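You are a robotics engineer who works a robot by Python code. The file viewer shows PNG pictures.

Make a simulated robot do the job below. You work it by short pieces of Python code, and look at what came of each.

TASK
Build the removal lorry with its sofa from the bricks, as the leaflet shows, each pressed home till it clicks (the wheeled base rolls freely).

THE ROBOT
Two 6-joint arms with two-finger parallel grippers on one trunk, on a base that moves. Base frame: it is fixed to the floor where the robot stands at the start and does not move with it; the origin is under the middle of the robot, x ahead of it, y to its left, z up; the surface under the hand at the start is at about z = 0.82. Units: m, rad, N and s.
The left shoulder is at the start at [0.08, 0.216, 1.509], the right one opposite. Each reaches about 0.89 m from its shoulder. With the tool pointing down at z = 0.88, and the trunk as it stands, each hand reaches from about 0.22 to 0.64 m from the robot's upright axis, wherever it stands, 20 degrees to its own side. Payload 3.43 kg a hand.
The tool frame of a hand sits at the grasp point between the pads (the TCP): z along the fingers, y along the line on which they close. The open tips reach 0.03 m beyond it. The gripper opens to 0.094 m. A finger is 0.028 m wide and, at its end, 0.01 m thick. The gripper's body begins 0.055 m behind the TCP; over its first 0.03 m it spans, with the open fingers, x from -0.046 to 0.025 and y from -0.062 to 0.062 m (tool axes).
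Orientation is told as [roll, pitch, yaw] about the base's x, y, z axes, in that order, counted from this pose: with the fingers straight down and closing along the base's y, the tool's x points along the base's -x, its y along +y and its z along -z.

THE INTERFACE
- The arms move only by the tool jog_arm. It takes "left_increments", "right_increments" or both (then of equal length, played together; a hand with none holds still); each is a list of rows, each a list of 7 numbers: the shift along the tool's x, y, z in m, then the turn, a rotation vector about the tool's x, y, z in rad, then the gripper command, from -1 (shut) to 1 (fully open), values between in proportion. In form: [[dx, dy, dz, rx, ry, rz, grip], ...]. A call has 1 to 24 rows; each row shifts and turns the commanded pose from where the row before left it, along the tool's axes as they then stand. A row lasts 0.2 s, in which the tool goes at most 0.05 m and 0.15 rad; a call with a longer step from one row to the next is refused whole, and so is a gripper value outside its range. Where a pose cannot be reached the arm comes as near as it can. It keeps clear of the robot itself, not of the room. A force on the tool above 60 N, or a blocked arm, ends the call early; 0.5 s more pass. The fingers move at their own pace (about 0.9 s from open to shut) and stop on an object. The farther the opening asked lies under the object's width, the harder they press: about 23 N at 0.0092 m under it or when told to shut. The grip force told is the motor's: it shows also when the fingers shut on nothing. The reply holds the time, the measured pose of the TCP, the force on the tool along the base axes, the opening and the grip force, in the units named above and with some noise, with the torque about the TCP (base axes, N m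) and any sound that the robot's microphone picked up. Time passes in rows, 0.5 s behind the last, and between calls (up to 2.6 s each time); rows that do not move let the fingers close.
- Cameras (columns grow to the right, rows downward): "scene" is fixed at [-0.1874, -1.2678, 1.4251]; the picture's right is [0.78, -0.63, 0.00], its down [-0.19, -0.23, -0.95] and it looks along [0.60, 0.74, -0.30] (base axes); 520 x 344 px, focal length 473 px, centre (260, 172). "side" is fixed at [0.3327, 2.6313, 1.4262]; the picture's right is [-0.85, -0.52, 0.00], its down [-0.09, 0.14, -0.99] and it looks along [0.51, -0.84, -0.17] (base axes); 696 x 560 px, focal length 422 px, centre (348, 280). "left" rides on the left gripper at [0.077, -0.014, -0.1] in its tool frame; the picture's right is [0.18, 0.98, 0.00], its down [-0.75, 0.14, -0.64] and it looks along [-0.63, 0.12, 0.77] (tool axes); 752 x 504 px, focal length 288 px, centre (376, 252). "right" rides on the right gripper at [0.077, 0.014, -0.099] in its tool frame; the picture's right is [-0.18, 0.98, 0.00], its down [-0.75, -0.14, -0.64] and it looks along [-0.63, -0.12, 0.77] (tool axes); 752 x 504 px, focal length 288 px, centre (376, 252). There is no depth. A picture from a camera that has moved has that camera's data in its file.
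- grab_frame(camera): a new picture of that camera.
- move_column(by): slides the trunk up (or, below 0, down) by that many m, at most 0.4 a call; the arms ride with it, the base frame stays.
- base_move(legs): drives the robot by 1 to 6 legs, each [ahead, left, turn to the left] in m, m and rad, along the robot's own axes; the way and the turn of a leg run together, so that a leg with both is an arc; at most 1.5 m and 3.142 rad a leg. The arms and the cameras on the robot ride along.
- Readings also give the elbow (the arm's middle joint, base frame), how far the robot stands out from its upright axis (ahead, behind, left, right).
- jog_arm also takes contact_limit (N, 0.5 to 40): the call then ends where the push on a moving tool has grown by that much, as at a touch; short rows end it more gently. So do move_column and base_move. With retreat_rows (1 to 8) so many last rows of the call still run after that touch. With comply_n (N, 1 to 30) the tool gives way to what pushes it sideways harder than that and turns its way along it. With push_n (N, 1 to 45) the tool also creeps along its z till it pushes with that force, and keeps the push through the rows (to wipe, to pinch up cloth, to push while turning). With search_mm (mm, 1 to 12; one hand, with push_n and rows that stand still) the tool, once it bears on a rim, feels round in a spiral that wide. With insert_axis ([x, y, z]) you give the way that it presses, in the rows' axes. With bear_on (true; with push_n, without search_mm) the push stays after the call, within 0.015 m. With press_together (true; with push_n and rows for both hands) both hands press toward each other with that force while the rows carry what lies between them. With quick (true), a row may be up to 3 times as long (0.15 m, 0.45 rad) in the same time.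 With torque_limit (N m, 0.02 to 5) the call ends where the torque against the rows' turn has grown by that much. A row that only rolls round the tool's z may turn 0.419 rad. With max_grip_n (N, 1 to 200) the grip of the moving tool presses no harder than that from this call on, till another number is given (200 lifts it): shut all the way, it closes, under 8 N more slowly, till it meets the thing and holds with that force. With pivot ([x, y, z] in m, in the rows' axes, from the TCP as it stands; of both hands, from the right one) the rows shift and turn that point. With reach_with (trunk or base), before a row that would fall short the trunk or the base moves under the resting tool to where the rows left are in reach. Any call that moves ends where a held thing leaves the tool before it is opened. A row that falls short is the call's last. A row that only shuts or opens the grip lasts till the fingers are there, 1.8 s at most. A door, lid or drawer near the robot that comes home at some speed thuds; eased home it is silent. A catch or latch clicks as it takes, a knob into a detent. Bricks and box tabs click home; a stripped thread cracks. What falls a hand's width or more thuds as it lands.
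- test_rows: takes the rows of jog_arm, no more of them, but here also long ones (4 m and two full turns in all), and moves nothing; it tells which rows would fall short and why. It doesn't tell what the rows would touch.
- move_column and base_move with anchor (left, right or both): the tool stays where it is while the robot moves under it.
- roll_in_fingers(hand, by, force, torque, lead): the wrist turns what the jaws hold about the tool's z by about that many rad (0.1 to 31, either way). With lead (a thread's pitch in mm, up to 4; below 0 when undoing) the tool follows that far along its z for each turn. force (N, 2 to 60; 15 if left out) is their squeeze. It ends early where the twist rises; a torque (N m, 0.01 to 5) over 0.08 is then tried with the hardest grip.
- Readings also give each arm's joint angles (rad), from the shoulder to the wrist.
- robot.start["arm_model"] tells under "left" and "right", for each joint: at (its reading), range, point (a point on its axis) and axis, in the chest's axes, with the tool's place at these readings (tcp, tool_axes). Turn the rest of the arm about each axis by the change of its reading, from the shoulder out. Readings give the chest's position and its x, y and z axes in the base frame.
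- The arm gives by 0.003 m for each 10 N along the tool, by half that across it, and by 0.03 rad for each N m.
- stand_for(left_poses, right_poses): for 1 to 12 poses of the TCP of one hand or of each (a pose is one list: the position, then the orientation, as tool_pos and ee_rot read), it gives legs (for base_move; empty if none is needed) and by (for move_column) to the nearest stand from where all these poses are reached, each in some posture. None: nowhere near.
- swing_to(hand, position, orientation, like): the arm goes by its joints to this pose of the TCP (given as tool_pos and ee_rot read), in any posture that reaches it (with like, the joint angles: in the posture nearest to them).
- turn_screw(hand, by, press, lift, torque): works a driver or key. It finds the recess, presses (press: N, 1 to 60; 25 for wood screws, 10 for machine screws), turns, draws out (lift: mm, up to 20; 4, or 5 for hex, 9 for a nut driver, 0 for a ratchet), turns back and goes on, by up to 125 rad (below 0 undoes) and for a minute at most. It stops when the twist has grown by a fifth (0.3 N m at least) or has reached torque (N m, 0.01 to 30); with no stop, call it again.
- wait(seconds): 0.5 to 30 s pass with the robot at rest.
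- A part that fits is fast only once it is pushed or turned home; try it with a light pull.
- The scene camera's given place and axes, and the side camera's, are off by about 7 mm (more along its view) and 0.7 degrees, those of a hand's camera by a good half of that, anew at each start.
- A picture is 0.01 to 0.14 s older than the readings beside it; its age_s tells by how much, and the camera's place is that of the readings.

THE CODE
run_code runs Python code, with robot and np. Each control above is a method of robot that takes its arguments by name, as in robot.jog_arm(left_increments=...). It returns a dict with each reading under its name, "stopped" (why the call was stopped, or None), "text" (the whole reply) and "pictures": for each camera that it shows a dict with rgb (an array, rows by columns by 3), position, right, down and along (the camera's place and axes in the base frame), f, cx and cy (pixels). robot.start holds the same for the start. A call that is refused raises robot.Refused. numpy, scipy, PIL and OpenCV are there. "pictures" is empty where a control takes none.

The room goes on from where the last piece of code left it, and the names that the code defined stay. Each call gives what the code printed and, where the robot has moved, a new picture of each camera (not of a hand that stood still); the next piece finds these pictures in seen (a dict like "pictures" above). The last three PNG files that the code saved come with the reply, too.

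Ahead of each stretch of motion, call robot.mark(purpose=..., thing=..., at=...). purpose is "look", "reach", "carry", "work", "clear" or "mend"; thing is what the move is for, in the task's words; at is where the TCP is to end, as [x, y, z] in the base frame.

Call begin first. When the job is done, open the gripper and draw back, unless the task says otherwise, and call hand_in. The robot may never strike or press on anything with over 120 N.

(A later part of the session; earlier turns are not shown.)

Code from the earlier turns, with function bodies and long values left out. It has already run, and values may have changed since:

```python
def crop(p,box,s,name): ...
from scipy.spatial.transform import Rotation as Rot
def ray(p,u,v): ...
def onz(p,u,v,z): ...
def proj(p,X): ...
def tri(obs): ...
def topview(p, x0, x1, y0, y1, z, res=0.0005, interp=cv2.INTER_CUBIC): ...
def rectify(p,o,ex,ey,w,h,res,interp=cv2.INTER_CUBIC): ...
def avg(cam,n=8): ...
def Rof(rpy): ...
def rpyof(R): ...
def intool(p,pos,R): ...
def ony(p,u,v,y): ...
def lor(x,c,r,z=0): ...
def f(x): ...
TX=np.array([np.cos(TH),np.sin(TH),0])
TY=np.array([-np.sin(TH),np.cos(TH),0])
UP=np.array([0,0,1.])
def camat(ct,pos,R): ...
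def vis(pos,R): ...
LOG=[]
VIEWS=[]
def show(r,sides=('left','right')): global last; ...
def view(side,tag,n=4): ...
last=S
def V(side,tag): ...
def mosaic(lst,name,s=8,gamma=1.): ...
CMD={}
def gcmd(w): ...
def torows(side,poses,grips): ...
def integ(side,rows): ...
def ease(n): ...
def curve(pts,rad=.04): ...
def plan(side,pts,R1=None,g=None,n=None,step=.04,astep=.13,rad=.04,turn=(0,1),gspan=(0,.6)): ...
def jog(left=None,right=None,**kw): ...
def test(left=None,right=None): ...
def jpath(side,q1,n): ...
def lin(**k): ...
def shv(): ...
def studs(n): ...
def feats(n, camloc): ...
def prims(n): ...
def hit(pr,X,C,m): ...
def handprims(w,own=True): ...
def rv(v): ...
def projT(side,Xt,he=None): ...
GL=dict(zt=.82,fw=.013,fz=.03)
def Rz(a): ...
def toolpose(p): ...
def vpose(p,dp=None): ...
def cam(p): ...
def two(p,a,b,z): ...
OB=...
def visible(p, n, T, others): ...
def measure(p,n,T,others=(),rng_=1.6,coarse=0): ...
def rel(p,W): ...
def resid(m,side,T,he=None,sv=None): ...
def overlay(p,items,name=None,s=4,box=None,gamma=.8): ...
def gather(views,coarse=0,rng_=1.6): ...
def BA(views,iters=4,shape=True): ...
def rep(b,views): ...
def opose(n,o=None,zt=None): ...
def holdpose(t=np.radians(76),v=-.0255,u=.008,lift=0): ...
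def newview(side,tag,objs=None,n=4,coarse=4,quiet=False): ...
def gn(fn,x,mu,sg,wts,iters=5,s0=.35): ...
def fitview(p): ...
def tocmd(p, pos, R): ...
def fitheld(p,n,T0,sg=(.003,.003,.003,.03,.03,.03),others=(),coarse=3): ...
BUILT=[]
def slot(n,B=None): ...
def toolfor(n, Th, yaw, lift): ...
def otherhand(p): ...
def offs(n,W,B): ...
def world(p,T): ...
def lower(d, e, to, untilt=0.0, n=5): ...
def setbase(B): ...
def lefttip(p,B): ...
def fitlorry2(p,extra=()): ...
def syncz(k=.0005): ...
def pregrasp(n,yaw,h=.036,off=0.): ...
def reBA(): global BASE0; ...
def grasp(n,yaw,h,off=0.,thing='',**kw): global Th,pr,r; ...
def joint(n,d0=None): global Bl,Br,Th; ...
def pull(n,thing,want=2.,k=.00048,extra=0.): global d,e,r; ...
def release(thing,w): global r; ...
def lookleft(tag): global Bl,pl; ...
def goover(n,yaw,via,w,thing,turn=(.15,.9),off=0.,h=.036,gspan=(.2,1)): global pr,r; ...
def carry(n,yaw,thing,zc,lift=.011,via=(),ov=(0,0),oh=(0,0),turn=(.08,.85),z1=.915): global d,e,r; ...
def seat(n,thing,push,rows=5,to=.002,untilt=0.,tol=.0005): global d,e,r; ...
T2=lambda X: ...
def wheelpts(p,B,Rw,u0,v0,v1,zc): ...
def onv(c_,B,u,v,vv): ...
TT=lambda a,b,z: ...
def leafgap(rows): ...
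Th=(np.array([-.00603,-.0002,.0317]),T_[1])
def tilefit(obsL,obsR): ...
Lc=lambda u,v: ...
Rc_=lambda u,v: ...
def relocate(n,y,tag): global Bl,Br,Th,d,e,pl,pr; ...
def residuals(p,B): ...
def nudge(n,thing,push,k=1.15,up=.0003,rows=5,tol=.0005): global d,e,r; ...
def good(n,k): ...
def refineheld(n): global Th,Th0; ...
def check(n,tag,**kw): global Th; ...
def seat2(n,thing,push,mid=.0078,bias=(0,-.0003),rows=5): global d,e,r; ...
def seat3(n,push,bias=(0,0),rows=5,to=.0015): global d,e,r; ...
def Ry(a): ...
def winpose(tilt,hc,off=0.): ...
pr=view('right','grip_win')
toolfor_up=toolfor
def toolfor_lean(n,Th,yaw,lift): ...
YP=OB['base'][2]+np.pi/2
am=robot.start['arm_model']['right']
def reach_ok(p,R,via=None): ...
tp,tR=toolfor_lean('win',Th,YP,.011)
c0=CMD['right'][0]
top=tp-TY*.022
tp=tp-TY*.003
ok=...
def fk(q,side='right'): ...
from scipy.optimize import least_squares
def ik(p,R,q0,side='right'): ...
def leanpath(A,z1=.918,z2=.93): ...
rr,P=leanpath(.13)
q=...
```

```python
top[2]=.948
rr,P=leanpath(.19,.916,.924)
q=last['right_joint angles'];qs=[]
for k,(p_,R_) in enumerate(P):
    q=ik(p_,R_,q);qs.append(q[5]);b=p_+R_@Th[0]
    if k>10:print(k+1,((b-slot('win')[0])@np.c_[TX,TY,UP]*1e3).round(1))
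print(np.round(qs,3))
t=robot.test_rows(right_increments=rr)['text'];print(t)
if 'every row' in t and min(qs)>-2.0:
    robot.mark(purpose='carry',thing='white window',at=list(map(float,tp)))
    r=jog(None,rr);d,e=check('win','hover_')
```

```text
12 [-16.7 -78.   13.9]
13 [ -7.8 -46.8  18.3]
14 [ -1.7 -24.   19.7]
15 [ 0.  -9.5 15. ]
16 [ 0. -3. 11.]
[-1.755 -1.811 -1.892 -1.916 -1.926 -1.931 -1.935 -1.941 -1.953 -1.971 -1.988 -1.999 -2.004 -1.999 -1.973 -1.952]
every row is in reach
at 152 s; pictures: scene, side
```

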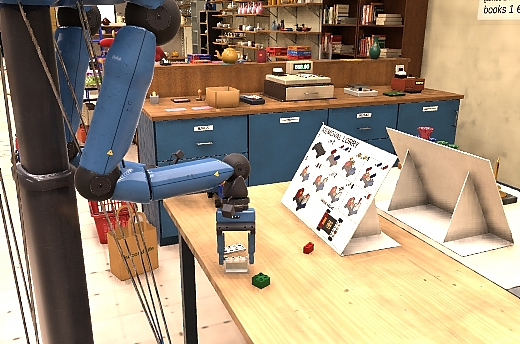

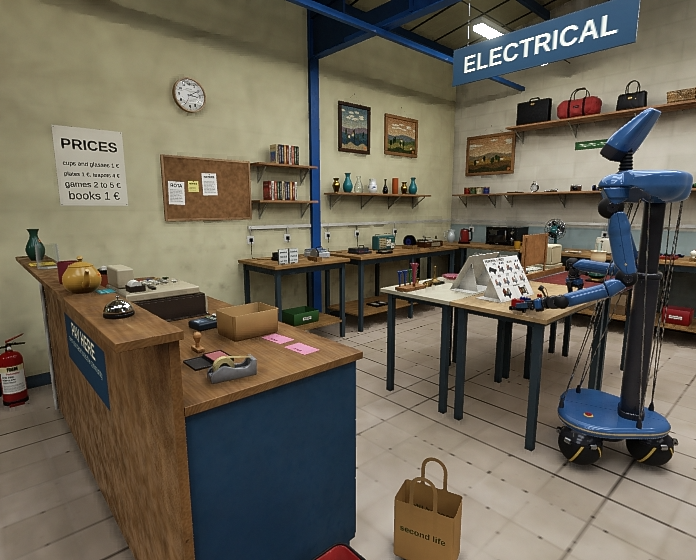

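```python
top[2]=.946
rr=plan('right',[[c0[0]+.003,c0[1]+.004,.916],[0.575,-0.215,.924],top,tp],tR,turn=(.12,.85),rad=.035,astep=.14,step=.04)
P=[integ('right',rr[:k])[:2] for k in range(1,len(rr)+1)];N=len(P)
s=np.clip((np.arange(1,N+1)-3)/(N-.8-3),0,1)
P=[(p,R@Ry(-.18*np.sin(np.pi*si))) for (p,R),si in zip(P,s)];rr=torows('right',P,[-1]*N)
q=last['right_joint angles'];qs=[]
for k,(p_,R_) in enumerate(P):
    q=ik(p_,R_,q);qs.append(q[5]);b=p_+R_@Th[0]
    if k>10:print(k+1,((b-slot('win')[0])@np.c_[TX,TY,UP]*1e3).round(1))
print(np.round(qs,3))
t=robot.test_rows(right_increments=rr)['text'];print(t)
if 'every row' in t:
    robot.mark(purpose='carry',thing='white window',at=list(map(float,tp)))
    r=jog(None,rr);d,e=check('win','hover_')
```

```text
12 [-16.9 -77.8  12.5]
13 [ -7.9 -46.1  16.5]
14 [ -1.8 -22.9  18. ]
15 [-0.  -9.3 14.4]
16 [ 0. -3. 11.]
[-1.755 -1.811 -1.891 -1.919 -1.933 -1.941 -1.946 -1.95  -1.959 -1.972 -1.983 -1.988 -1.988 -1.982 -1.968 -1.952]
every row is in reach
t 155.3 stopped: None chest [0.2239, -0.1004, 1.4236]
  left [0.6738, 0.073, 0.8746] [0.063, 1.338, 2.864] F [-0.7, -0.1, 8.3] T [-0.51, -0.06, -0.07] w 0.0941 0.1
  right [0.6884, -0.0402, 0.9348] [-0.013, 0.254, 1.233] F [-1.0, 0.1, 0.3] T [-0.01, -0.01, 0.01] w 0.0628 22.8
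   right joints allow a turn about the tool's z of : [3.491, -2.269]
   right meas-cmd mm [ 1.3 -0.1 -1.6] rot [-0.0035 -0.0039 -0.0074]
right only [ 2.18 -2.68  9.25] left [ 2.81 -3.43  9.03]
joint [('r', 'base', 79, 0.2), ('r', 'blue24', 36, 0.15), ('r', 'tan', 134, 0.2), ('r', 'blue14', 68, 0.19), ('r', 'win', 159, 0.11), ('l', 'base', 69, 0.19), ('l', 'red24', 79, 0.3), ('l', 'blue24', 50, 0.3), ('l', 'tan', 105, 0.19), ('l', 'yellow', 13, 0.21), ('l', 'blue14', 132, 0.2), ('l', 'red14', 162, 0.19), ('l', 'rr1', 37, 0.11), ('l', 'rr2', 49, 0.3), ('l', 'win', 76, 0.3)] sd [0.12 0.09 0.07 2.21 2.39 2.25]
   offset v,u,z mm [ 2.18 -2.72  9.29] yaw -0.0069 tilt [-0.0054  0.0041]
   in tool [-6.72  0.1  56.17] [ 0.2443 -0.007 ] base [ 0.7036  0.0089 -0.3268]
left tip inner lower corner v,u,z [-25.8   3.3  37.5]
at 155 s; pictures: scene, right, side, a.png
```

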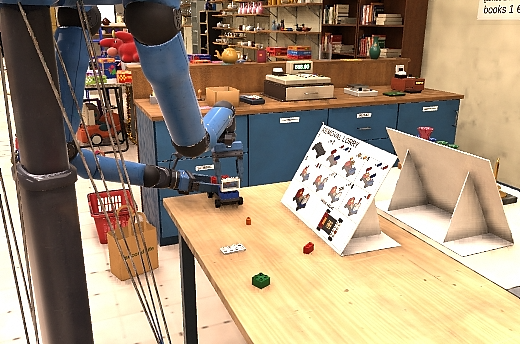

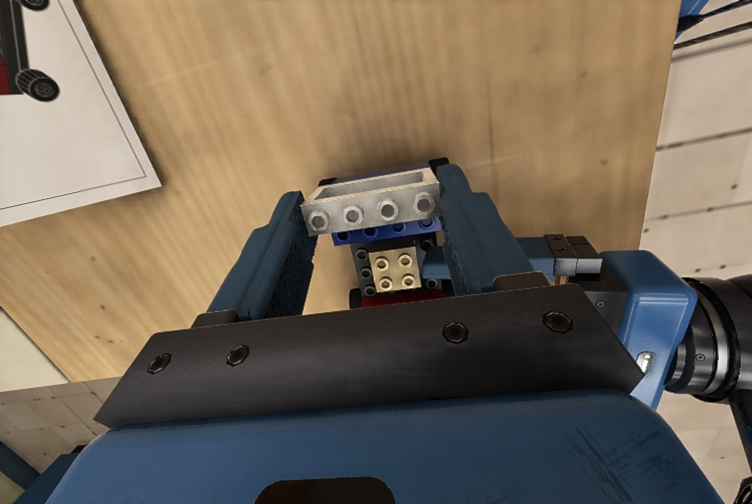

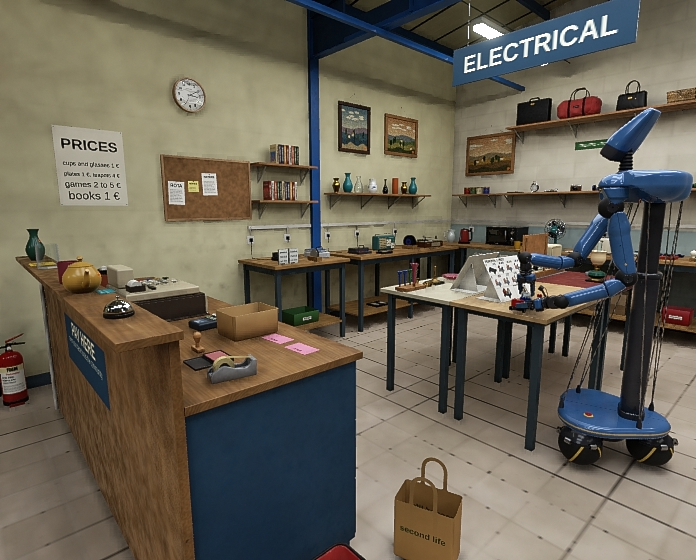

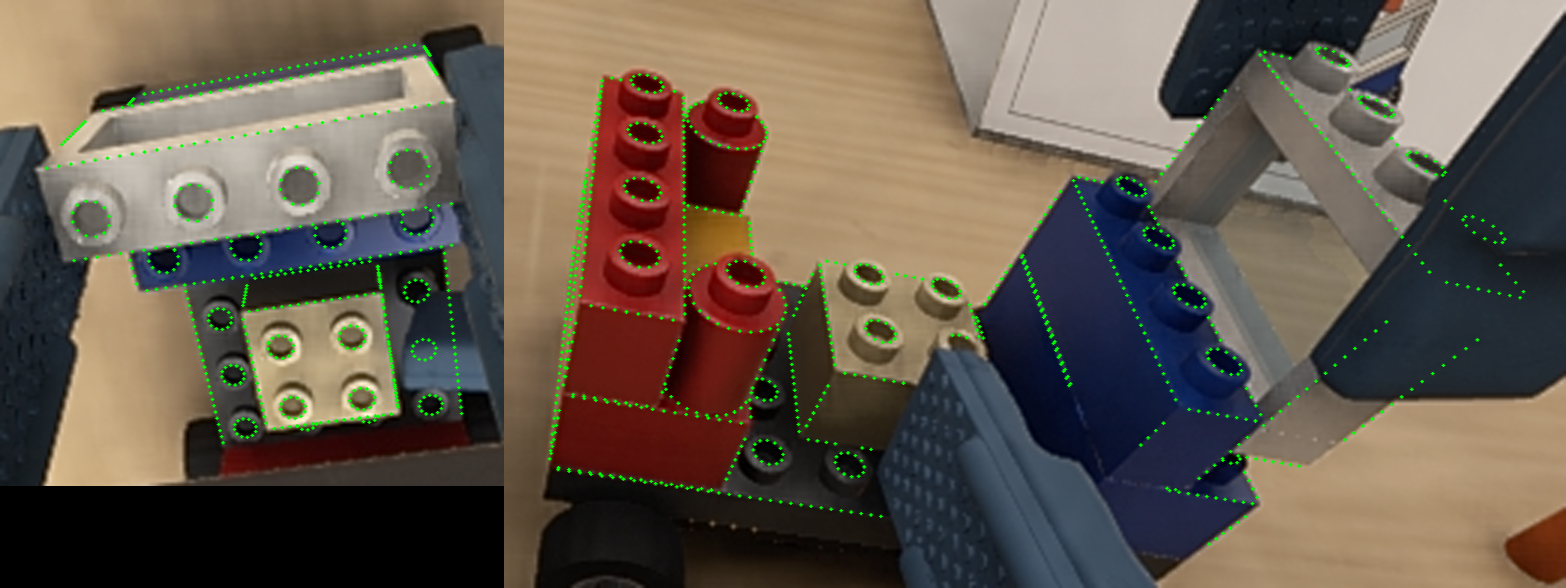

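```python
seat2('win','white window',0,mid=.0072,bias=(-.0001,-.0002))
```

```text
t 156.2 stopped: None chest [0.2239, -0.1002, 1.4236]
  left [0.6739, 0.0731, 0.8746] [0.063, 1.338, 2.864] F [-1.0, 0.4, 8.1] T [-0.48, -0.01, -0.02] w 0.0941 0.0
  right [0.6883, -0.0381, 0.9329] [-0.013, 0.253, 1.245] F [-0.6, -0.4, 0.0] T [-0.01, 0.0, -0.01] w 0.0628 22.9
   right joints allow a turn about the tool's z of : [3.491, -2.269]
   right meas-cmd mm [ 2.6 -1.1 -1.4] rot [-0.0026 -0.0042 -0.0024]
right only [ 0.46 -0.66  7.56] left [ 1.18 -1.25  7.2 ]
joint [('r', 'base', 80, 0.21), ('r', 'blue24', 55, 0.17), ('r', 'tan', 145, 0.2), ('r', 'blue14', 65, 0.11), ('r', 'win', 157, 0.17), ('l', 'base', 69, 0.1), ('l', 'red24', 79, 0.3), ('l', 'blue24', 48, 0.3), ('l', 'tan', 106, 0.2), ('l', 'yellow', 12, 0.3), ('l', 'blue14', 134, 0.2), ('l', 'red14', 162, 0.2), ('l', 'rr1', 37, 0.1), ('l', 'rr2', 49, 0.3), ('l', 'win', 76, 0.32)] sd [0.12 0.09 0.07 2.22 2.48 2.23]
   offset v,u,z mm [ 0.56 -0.62  7.47] yaw 0.0019 tilt [-0.0058  0.0053]
   in tool [-6.77  0.02 56.26] [ 0.2437 -0.0062] base [ 0.7042  0.0089 -0.3257]
left tip inner lower corner v,u,z [-25.8   3.3  37.5]
t 157.3 stopped: None chest [0.2237, -0.1005, 1.4237]
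  left [0.6739, 0.0731, 0.8747] [0.06, 1.336, 2.86] F [0.0, 0.3, 7.1] T [-0.44, -0.05, 0.0] w 0.094 0.0
  right [0.6877, -0.0366, 0.9288] [-0.015, 0.254, 1.242] F [1.8, -0.9, 4.5] T [-0.06, -0.04, 0.01] w 0.0628 22.9
   right joints allow a turn about the tool's z of : [3.491, -2.269]
   right meas-cmd mm [ 2.5 -0.2  0.4] rot [-0.0041 -0.0057 -0.0035]
right only [ 0.02 -0.2   3.61] left [ 0.46 -0.59  2.92]
joint [('r', 'base', 79, 0.2), ('r', 'blue24', 73, 0.39), ('r', 'tan', 142, 0.2), ('r', 'blue14', 74, 0.11), ('r', 'win', 159, 0.19), ('l', 'base', 69, 0.19), ('l', 'red24', 79, 0.29), ('l', 'blue24', 45, 0.31), ('l', 'tan', 105, 0.2), ('l', 'yellow', 12, 0.31), ('l', 'blue14', 133, 0.19), ('l', 'red14', 159, 0.2), ('l', 'rr1', 35, 0.11), ('l', 'rr2', 48, 0.3), ('l', 'win', 67, 0.32)] sd [0.12 0.08 0.08 2.22 2.57 2.26]
   offset v,u,z mm [ 0.09 -0.08  3.16] yaw 0.0021 tilt [-0.0071  0.0069]
   in tool [-6.88 -0.01 56.51] [ 0.243  -0.0065] base [ 0.7046  0.0095 -0.3269]
left tip inner lower corner v,u,z [-25.8   3.3  37.5]
at 157 s; pictures: scene, right, side, a.png
```

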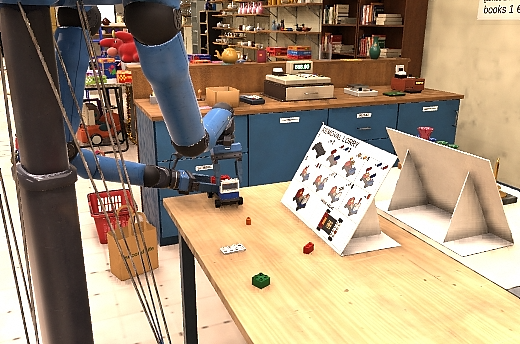

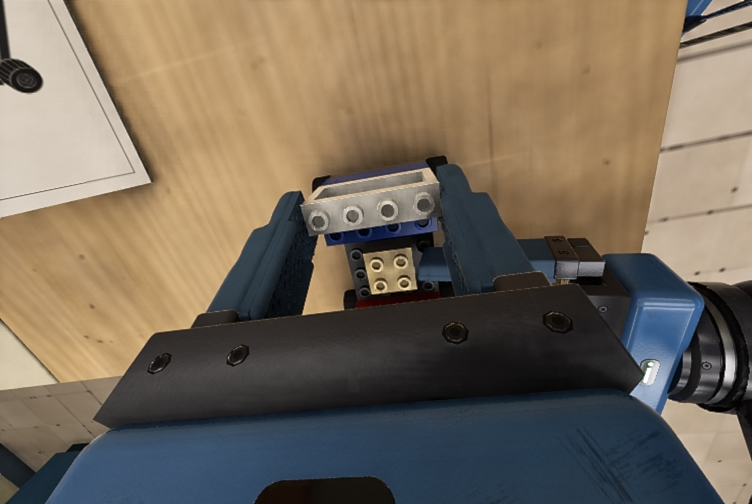

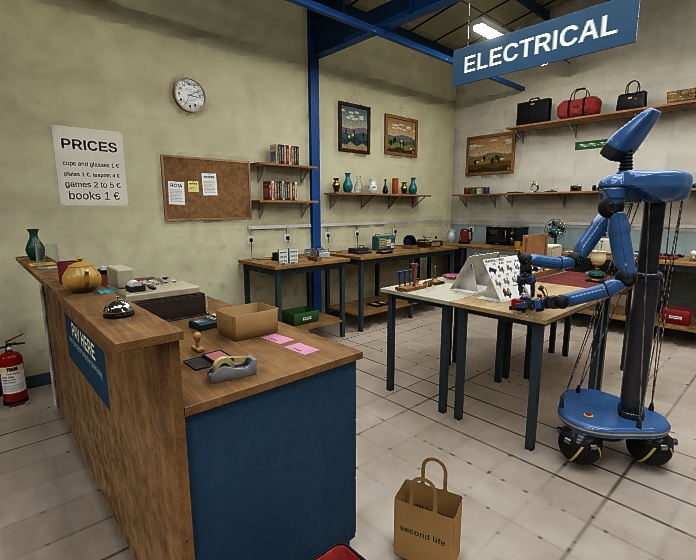

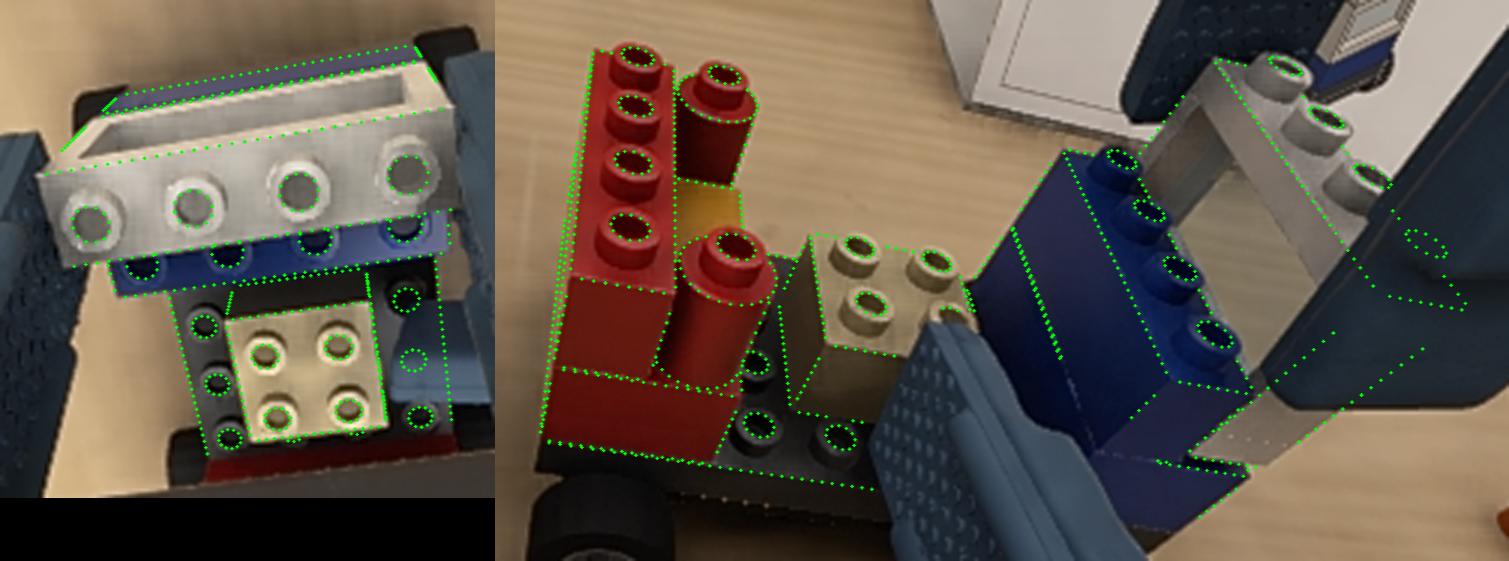

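```python
ax=[float(a) for a in CMD['right'][1].T@-UP];print(ax)
try:
    r=jog(None,[[0,0,0,0,0,0,-1]]*5,push_n=21,insert_axis=ax);d,e=check('win','pressed_')
except robot.Refused as ex: print('refused',ex)
```

```text
[-0.24926921371381228, 0.007777753868125899, 0.9684029975373182]
t 158.5 stopped: None chest [0.221, -0.1012, 1.4242]
  left [0.673, 0.0721, 0.8749] [0.042, 1.337, 2.85] F [0.9, 3.0, 7.7] T [-0.38, -0.09, 0.08] w 0.0933 0.0
  right [0.6889, -0.0361, 0.9265] [-0.011, 0.254, 1.245] F [0.6, -1.9, 21.3] T [-0.15, 0.3, 0.02] w 0.0628 23.3
   left_mean force : [0.74, 2.22, 7.13]
   right_mean force : [0.4, -2.09, 15.3]
   right joints allow a turn about the tool's z of : [3.491, -2.269]
   heard : click
   right meas-cmd mm [ 3.7  0.3 -1.9] rot [-0.0029 -0.0021 -0.0015]
right only [ 0.01 -0.05  0.17] left [ 0.13 -0.01 -0.11]
joint [('r', 'base', 66, 0.1), ('r', 'blue24', 44, 0.11), ('r', 'tan', 132, 0.19), ('r', 'blue14', 78, 0.19), ('r', 'win', 127, 0.2), ('l', 'base', 68, 0.1), ('l', 'red24', 75, 0.39), ('l', 'blue24', 34, 0.31), ('l', 'tan', 108, 0.2), ('l', 'yellow', 13, 0.4), ('l', 'blue14', 131, 0.2), ('l', 'red14', 156, 0.19), ('l', 'rr1', 35, 0.11), ('l', 'rr2', 50, 0.3), ('l', 'win', 60, 0.2)] sd [0.12 0.14 0.08 3.52 2.58 2.42]
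   offset v,u,z mm [ 0.04  0.02 -0.07] yaw 0.0007 tilt [-0.0038  0.0078]
   in tool [-6.78  0.02 56.32] [ 0.2433 -0.0066] base [ 0.705   0.0101 -0.3252]
left tip inner lower corner v,u,z [-25.9   3.   37.5]
at 159 s; pictures: scene, right, side, a.png
```

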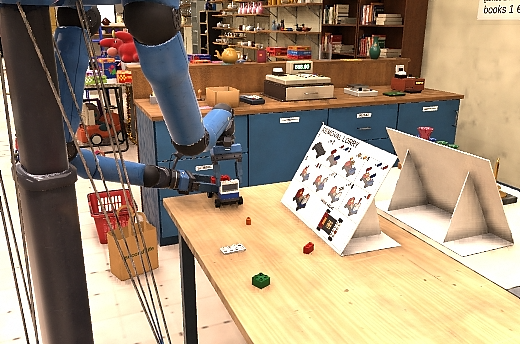

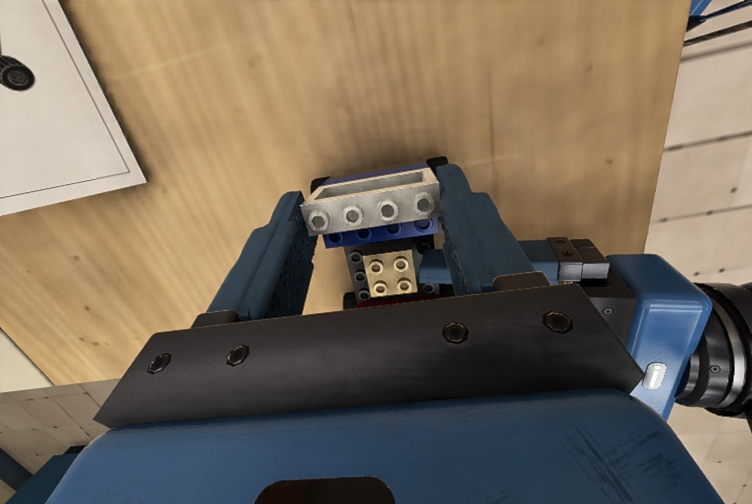

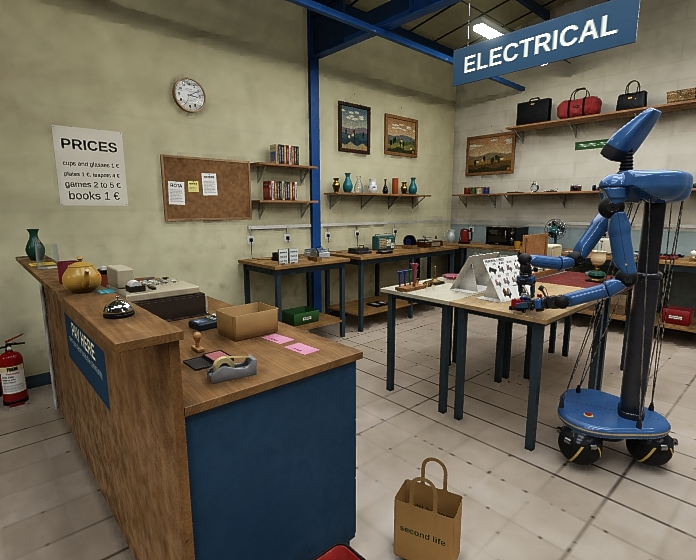

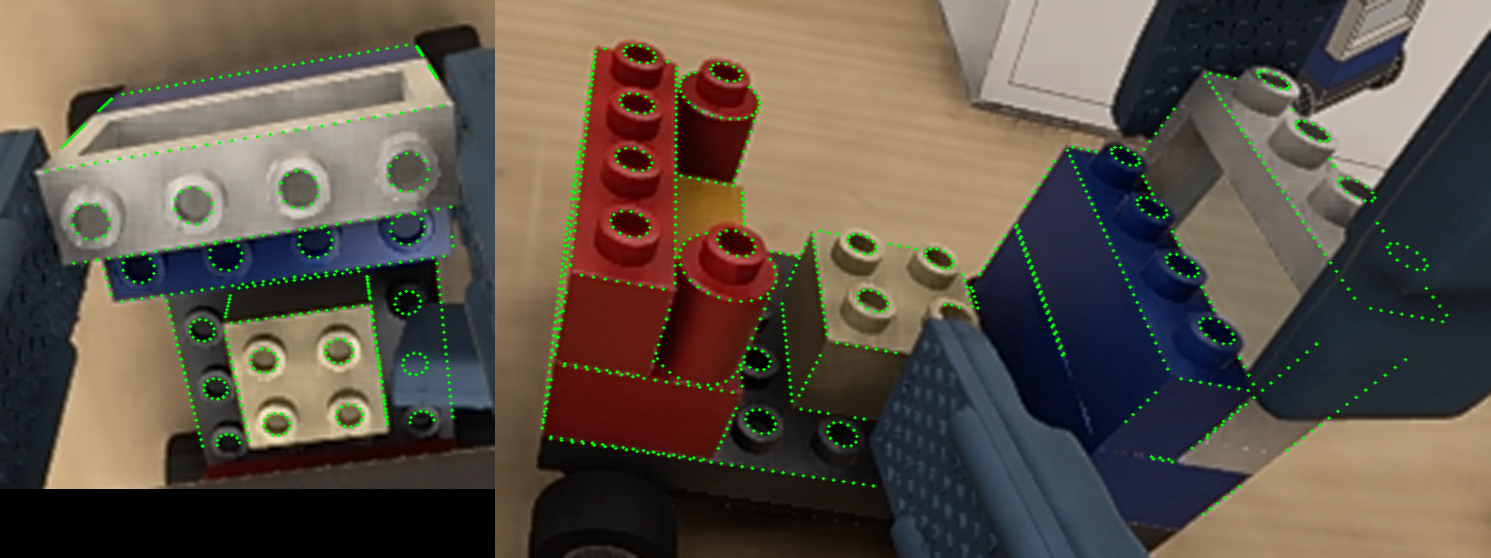

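```python
BUILT.append('win')
def syncz(k=.0005):
    CMD['right'][0]=CMD['right'][0].copy();CMD['right'][0][2]=last['right_tool_pos'][2]-k*last['right_force'][2]-.0005
def pull(n,thing,want=2.,k=.00048,extra=0.):
    global r,d,e
    F=last['right_force'][2];syncz();L=k*(F+want)+extra;u=CMD['right'][1].T@UP
    robot.mark(purpose='work',thing='light pull on the '+thing,at=list(map(float,last['right_tool_pos'])))
    r=jog(None,[[float(x) for x in u*L*a]+[0,0,0,-1] for a in((.35,.45,.2) if L>.006 else(.6,.4))]);d,e=check(n,'pull_');return r['right_force'][2]
print([(l['clock'],l['right_force'][2]) for l in LOG if 'right_force' in l and (abs(l['right_force'][2])>1.2)][-30:])
F=pull('win','white window',want=2.)
```

```text
[(24.8, 8.6), (26.3, -2.1), (38.7, 1.5), (40.0, 30.2), (40.9, -4.1), (54.9, 5.0), (56.5, 20.4), (57.2, -1.7), (71.9, 5.1), (72.5, 4.6), (75.3, 2.5), (80.5, 8.4), (81.4, -1.7), (85.2, 13.9), (95.8, 3.7), (97.1, 18.4), (97.9, -1.6), (98.8, 1.4), (107.1, 3.9), (107.7, 3.5), (110.5, 19.8), (111.3, -2.3), (123.5, 2.5), (124.8, 11.1), (125.7, -2.7), (133.5, -1.4), (139.7, 6.8), (143.0, 11.9), (157.3, 4.5), (158.5, 21.3)]
t 159.4 stopped: None chest [0.2247, -0.1015, 1.4227]
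  left [0.6737, 0.0716, 0.8756] [0.073, 1.336, 2.871] F [-1.7, 0.5, 8.9] T [-0.54, -0.03, -0.1] w 0.094 0.0
  right [0.6888, -0.0365, 0.9267] [-0.011, 0.252, 1.245] F [1.1, -0.5, -5.7] T [0.04, -0.06, -0.04] w 0.0628 22.6
   right joints allow a turn about the tool's z of : [3.491, -2.269]
   right meas-cmd mm [ 3.6 -0.1  0.2] rot [-0.001  -0.0027 -0.0015]
right only [-0.06 -0.09  0.34] left [-0.06  0.12 -0.05]
joint [('r', 'base', 64, 0.1), ('r', 'blue24', 43, 0.19), ('r', 'tan', 120, 0.2), ('r', 'blue14', 78, 0.2), ('r', 'win', 127, 0.21), ('l', 'base', 68, 0.1), ('l', 'red24', 79, 0.3), ('l', 'blue24', 37, 0.3), ('l', 'tan', 107, 0.2), ('l', 'yellow', 13, 0.31), ('l', 'blue14', 125, 0.2), ('l', 'red14', 159, 0.11), ('l', 'rr1', 36, 0.11), ('l', 'rr2', 50, 0.39), ('l', 'win', 53, 0.2)] sd [0.13 0.15 0.08 3.64 2.64 2.5 ]
   offset v,u,z mm [ 0.03 -0.01 -0.05] yaw 0.0016 tilt [-0.0033  0.0071]
   in tool [-6.77  0.04 56.34] [ 0.2426 -0.007 ] base [ 0.7042  0.0092 -0.3259]
left tip inner lower corner v,u,z [-25.8   3.3  37.4]
at 159 s; pictures: scene, side, a.png
```

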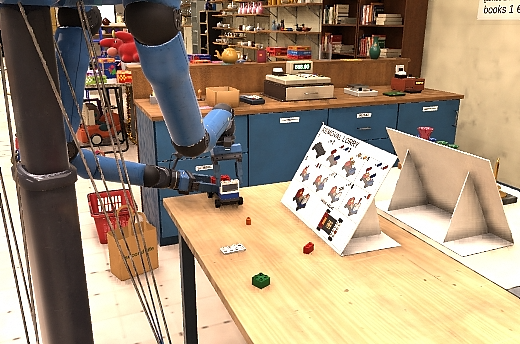

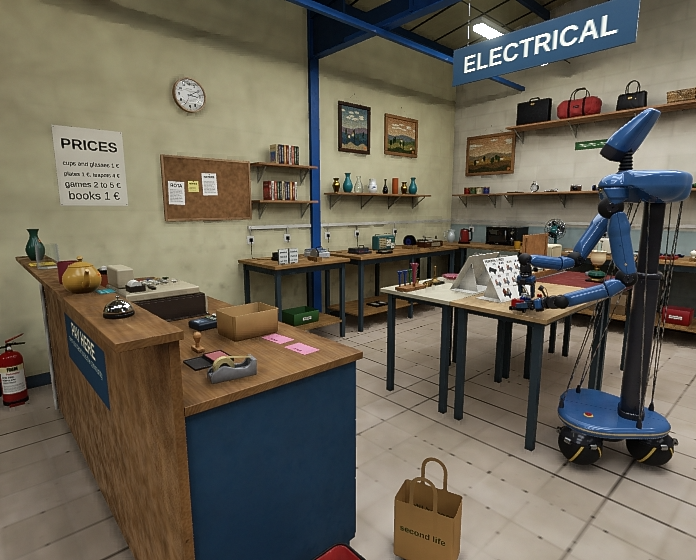

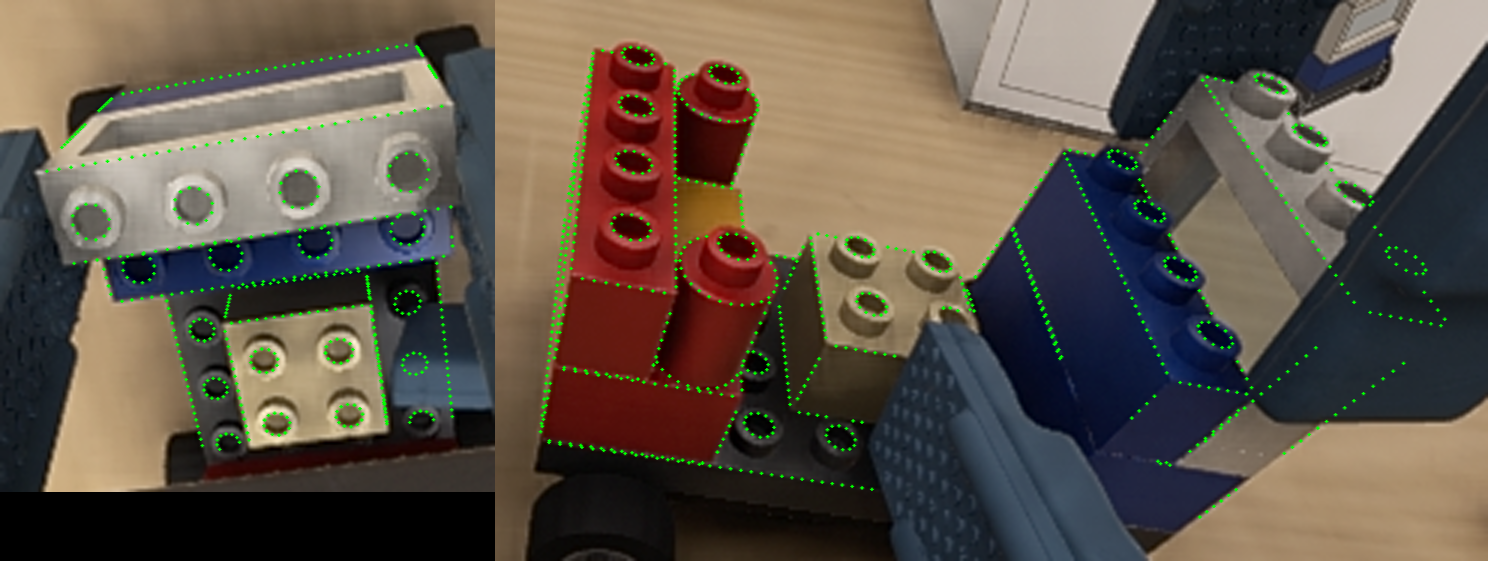

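```python
def goover(n,yaw,via,w,thing,turn=(.15,.9),off=0.,h=.036,gspan=(.2,1),rad=.045):
    global r,pr
    tp,tR=pregrasp(n,yaw,h,off);rr=plan('right',list(via)+[[tp[0],tp[1],tp[2]+.03],tp],tR,g=gcmd(w),turn=turn,rad=rad,astep=.14,step=.045,gspan=gspan);print('rows',len(rr))
    q=last['right_joint angles'];qs=[]
    for k in range(1,len(rr)+1):
        p_,R_,_=integ('right',rr[:k]);q=ik(p_,R_,q);qs.append(q[5])
    print(np.round(qs,2))
    t=robot.test_rows(right_increments=rr[:24])['text']
    if 'every row' not in t: print(t);return False
    robot.mark(purpose='reach',thing=thing,at=list(map(float,tp)))
    r=jog(None,rr[:24])
    pr=newview('right','pre_'+n);overlay(pr,[(k,rel(pr,opose(k))) for k in pr['m']],'c.png',2.5);return True
release('white window',.084)
c=CMD['right'][0].copy()
ypl=OB['plate'][2]+np.pi/2
if goover('plate',ypl,[c+UP*.016-TY*.06],.084,'white roof plate',turn=(.02,.45),off=.0105,h=.028): lookleft('after_win')
```

```text
t 160.8 stopped: None chest [0.224, -0.1003, 1.4231]
  left [0.6737, 0.0718, 0.8757] [0.062, 1.337, 2.864] F [-0.4, -0.4, 9.5] T [-0.45, -0.06, -0.03] w 0.094 0.0
  right [0.6884, -0.0368, 0.9266] [-0.011, 0.252, 1.244] F [-0.2, 0.2, -0.4] T [0.01, 0.01, -0.01] w 0.0841 0.1
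   left_mean force : [-0.8, -0.09, 8.45]
   right_mean force : [0.36, 0.25, -0.41]
   right joints allow a turn about the tool's z of : [3.491, -2.269]
   right meas-cmd mm [ 3.2 -0.4  0.1] rot [-0.001  -0.0027 -0.0025]
rows 11
[-1.94 -1.98 -1.99 -1.96 -1.92 -1.91 -1.88 -1.84 -1.79 -1.72 -1.69]
t 163.3 stopped: None chest [0.2241, -0.1004, 1.4231]
  left [0.6737, 0.0718, 0.8757] [0.062, 1.337, 2.862] F [-1.1, 0.1, 8.4] T [-0.51, -0.06, -0.03] w 0.094 0.0
  right [0.5034, -0.3192, 0.8779] [0.0, 0.005, 1.338] F [0.3, 0.5, -0.9] T [-0.01, -0.01, 0.0] w 0.0841 0.0
   right joints allow a turn about the tool's z of : [4.363, -1.571]
   right meas-cmd mm [0.7 0.4 2.4] rot [-0.0049  0.0012 -0.0013]
right pre_plate [ 0.6  0.1  0.2 -0.1  0.1 -0.4] {'plate': (228, 0.1)}
left lorry shift [ 1.03 -0.81  0.52  0.44 -0.99  0.57] sd [0.05 0.05 0.04 0.72 0.87 0.85] {'base': (69, 0.2), 'red24': (79, 0.3), 'blue24': (38, 0.3), 'tan': (108, 0.2), 'yellow': (12, 0.35), 'blue14': (143, 0.2), 'red14': (161, 0.1), 'rr1': (39, 0.1), 'rr2': (50, 0.3), 'win': (135, 0.2)}
left tip inner lower corner v,u,z [-25.8   3.3  37.5]
at 163 s; pictures: scene, right, side, c.png, b.png
```

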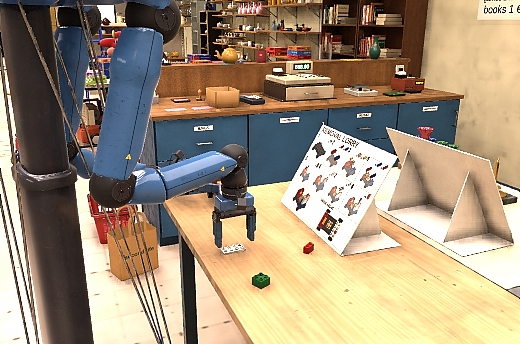

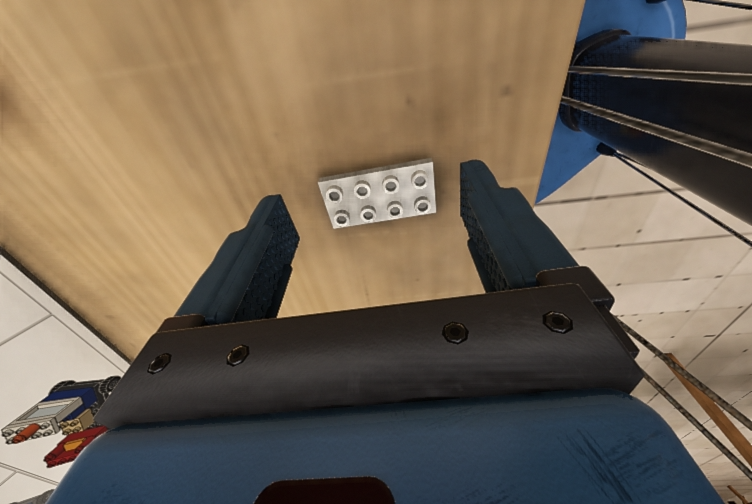

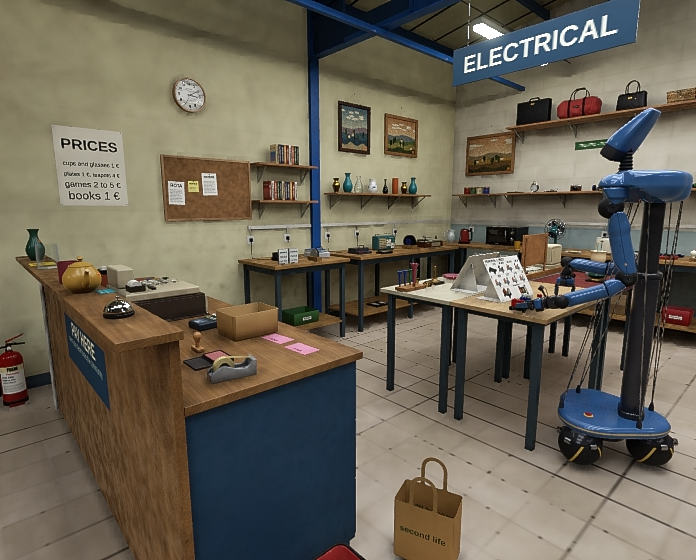

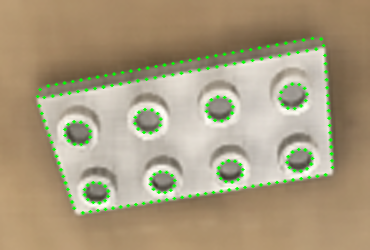

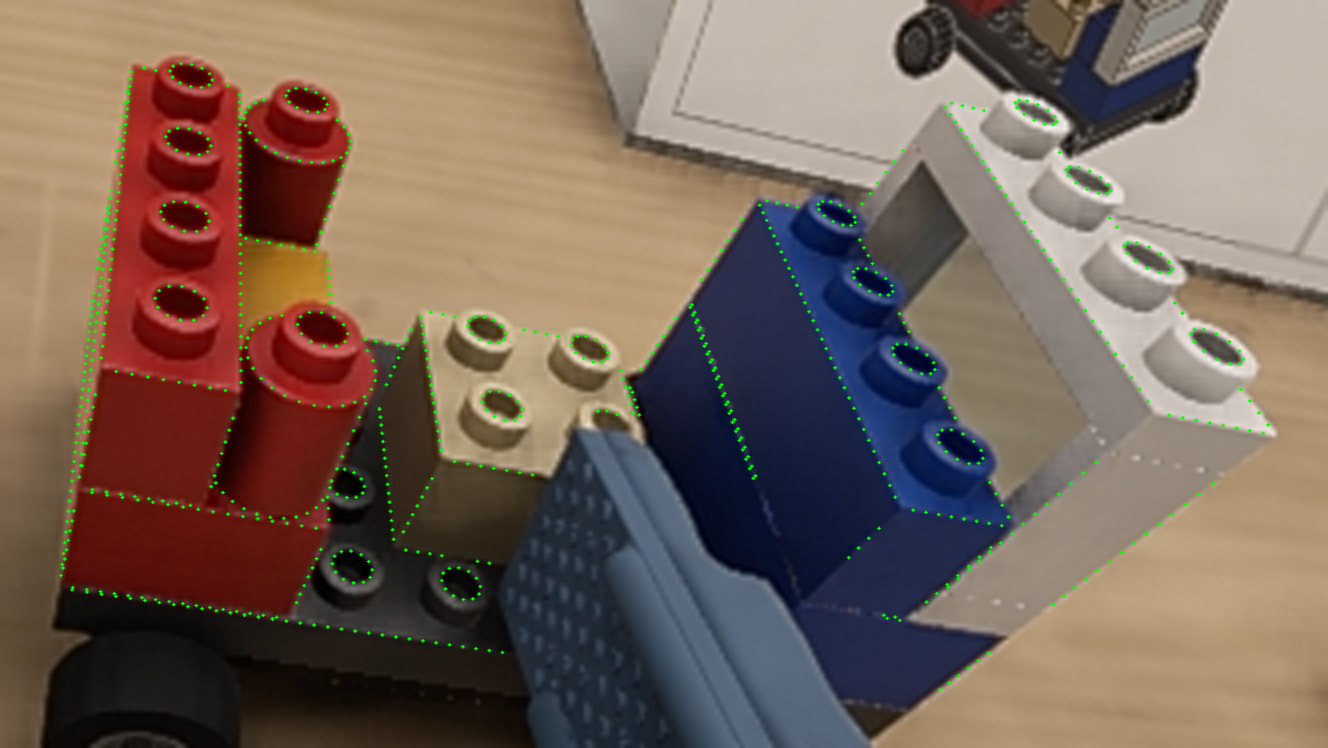

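```python
toolfor=toolfor_up
if good('plate',150):
    grasp('plate',ypl,.0036,off=.0105,thing='white roof plate');Th0=Th
    overlay(pr,[('plate',Th)],'c.png',5)
```

```text
delta [-0.0016 -0.0004 -0.0265]
t 165.9 stopped: None chest [0.224, -0.1004, 1.4231]
  left [0.6737, 0.0717, 0.8757] [0.061, 1.337, 2.862] F [-0.5, -0.1, 7.2] T [-0.51, -0.03, -0.02] w 0.094 0.0
  right [0.502, -0.3194, 0.8526] [-0.009, -0.002, 1.339] F [0.3, -0.4, 0.4] T [0.01, -0.02, 0.02] w 0.0632 22.8
   right joints allow a turn about the tool's z of : [4.363, -1.571]
   right meas-cmd mm [1.  0.6 3.6] rot [-0.0058 -0.0076 -0.0022]
held plate bottom centre in tool [-10.69  -0.16  33.2 ] tilt [ 0.0019 -0.0074] xaxis [-0.0035 -1.      0.0074] sd [0.17 0.07 0.26 4.03 3.94 2.95] 193 0.11
at 166 s; pictures: scene, right, side, c.png
```

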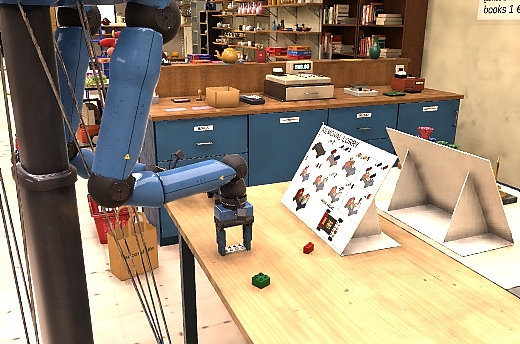

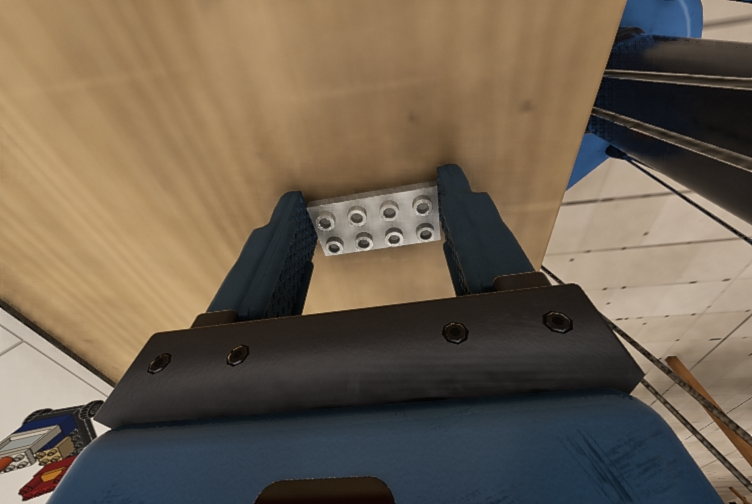

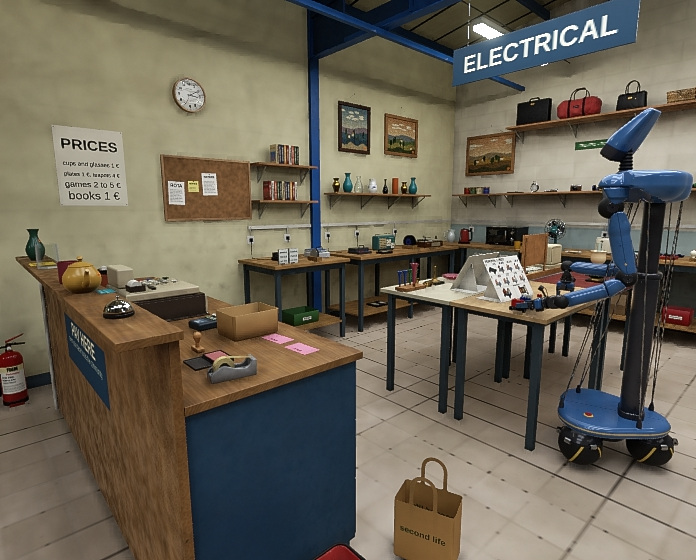

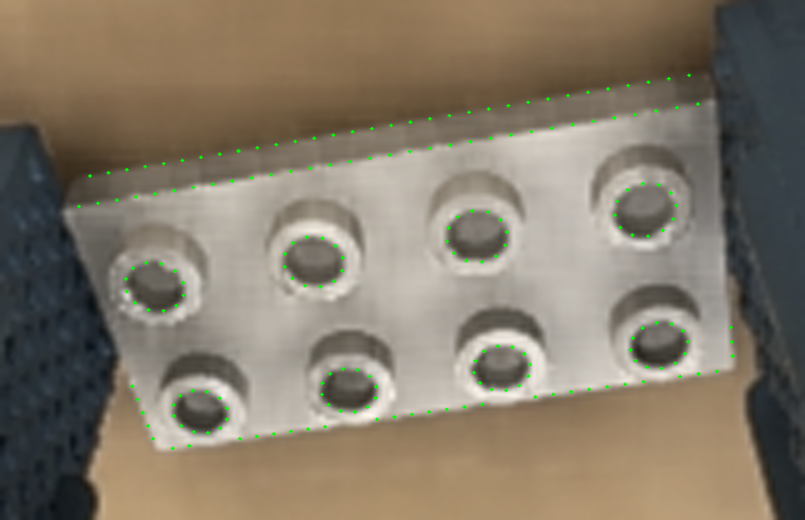

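```python
CMD['right'][0]=CMD['right'][0]+[.0015,0,.002]
YP=OB['base'][2]+np.pi/2
carry('plate',YP,'white roof plate',.972,lift=.0115,ov=(0,-.008),z1=.905)
v=[p for p in VIEWS if p['tag']=='pre_win'][-1];crop(v,(0,230,220,450),4,'b.png')
import glob;print(sorted(glob.glob('*.png')))
```

```text
rows 12
t 168.7 stopped: None chest [0.224, -0.1007, 1.4231]
  left [0.6737, 0.0716, 0.8757] [0.062, 1.337, 2.866] F [-0.8, 0.0, 7.1] T [-0.54, -0.04, -0.05] w 0.094 0.0
  right [0.6872, -0.0465, 0.9537] [-0.003, 0.005, 1.239] F [-0.3, 0.3, 0.4] T [-0.01, -0.02, 0.0] w 0.0632 23.2
   right joints allow a turn about the tool's z of : [3.491, -2.269]
   right meas-cmd mm [ 2.  -0.1  0.4] rot [-0.0057 -0.0012 -0.0024]
right only [ 1.44  0.23 11.24] left [ 0.74  0.62 11.61]
joint [('r', 'base', 38, 0.1), ('r', 'red24', 80, 0.3), ('r', 'blue24', 46, 0.1), ('r', 'tan', 22, 0.4), ('r', 'yellow', 78, 0.29), ('r', 'rr1', 42, 0.31), ('r', 'rr2', 47, 0.3), ('r', 'win', 63, 0.2), ('r', 'plate', 191, 0.2), ('l', 'base', 68, 0.1), ('l', 'red24', 77, 0.3), ('l', 'blue24', 38, 0.4), ('l', 'tan', 106, 0.2), ('l', 'yellow', 12, 0.4), ('l', 'blue14', 132, 0.2), ('l', 'red14', 160, 0.2), ('l', 'rr1', 38, 0.11), ('l', 'rr2', 48, 0.3), ('l', 'win', 91, 0.2), ('l', 'plate', 169, 0.2)] sd [0.09 0.08 0.05 2.58 1.45 1.89]
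   offset v,u,z mm [ 1.44 -0.   11.34] yaw -0.0032 tilt [0.003  0.0082]
   in tool [-10.54  -0.1   33.04] [-0.0082 -0.0051] base [ 0.7039  0.0089 -0.3276]
left tip inner lower corner v,u,z [-25.8   3.3  37.4]
['a.png', 'b.png', 'c.png']
at 169 s; pictures: scene, right, side, a.png, b.png
```

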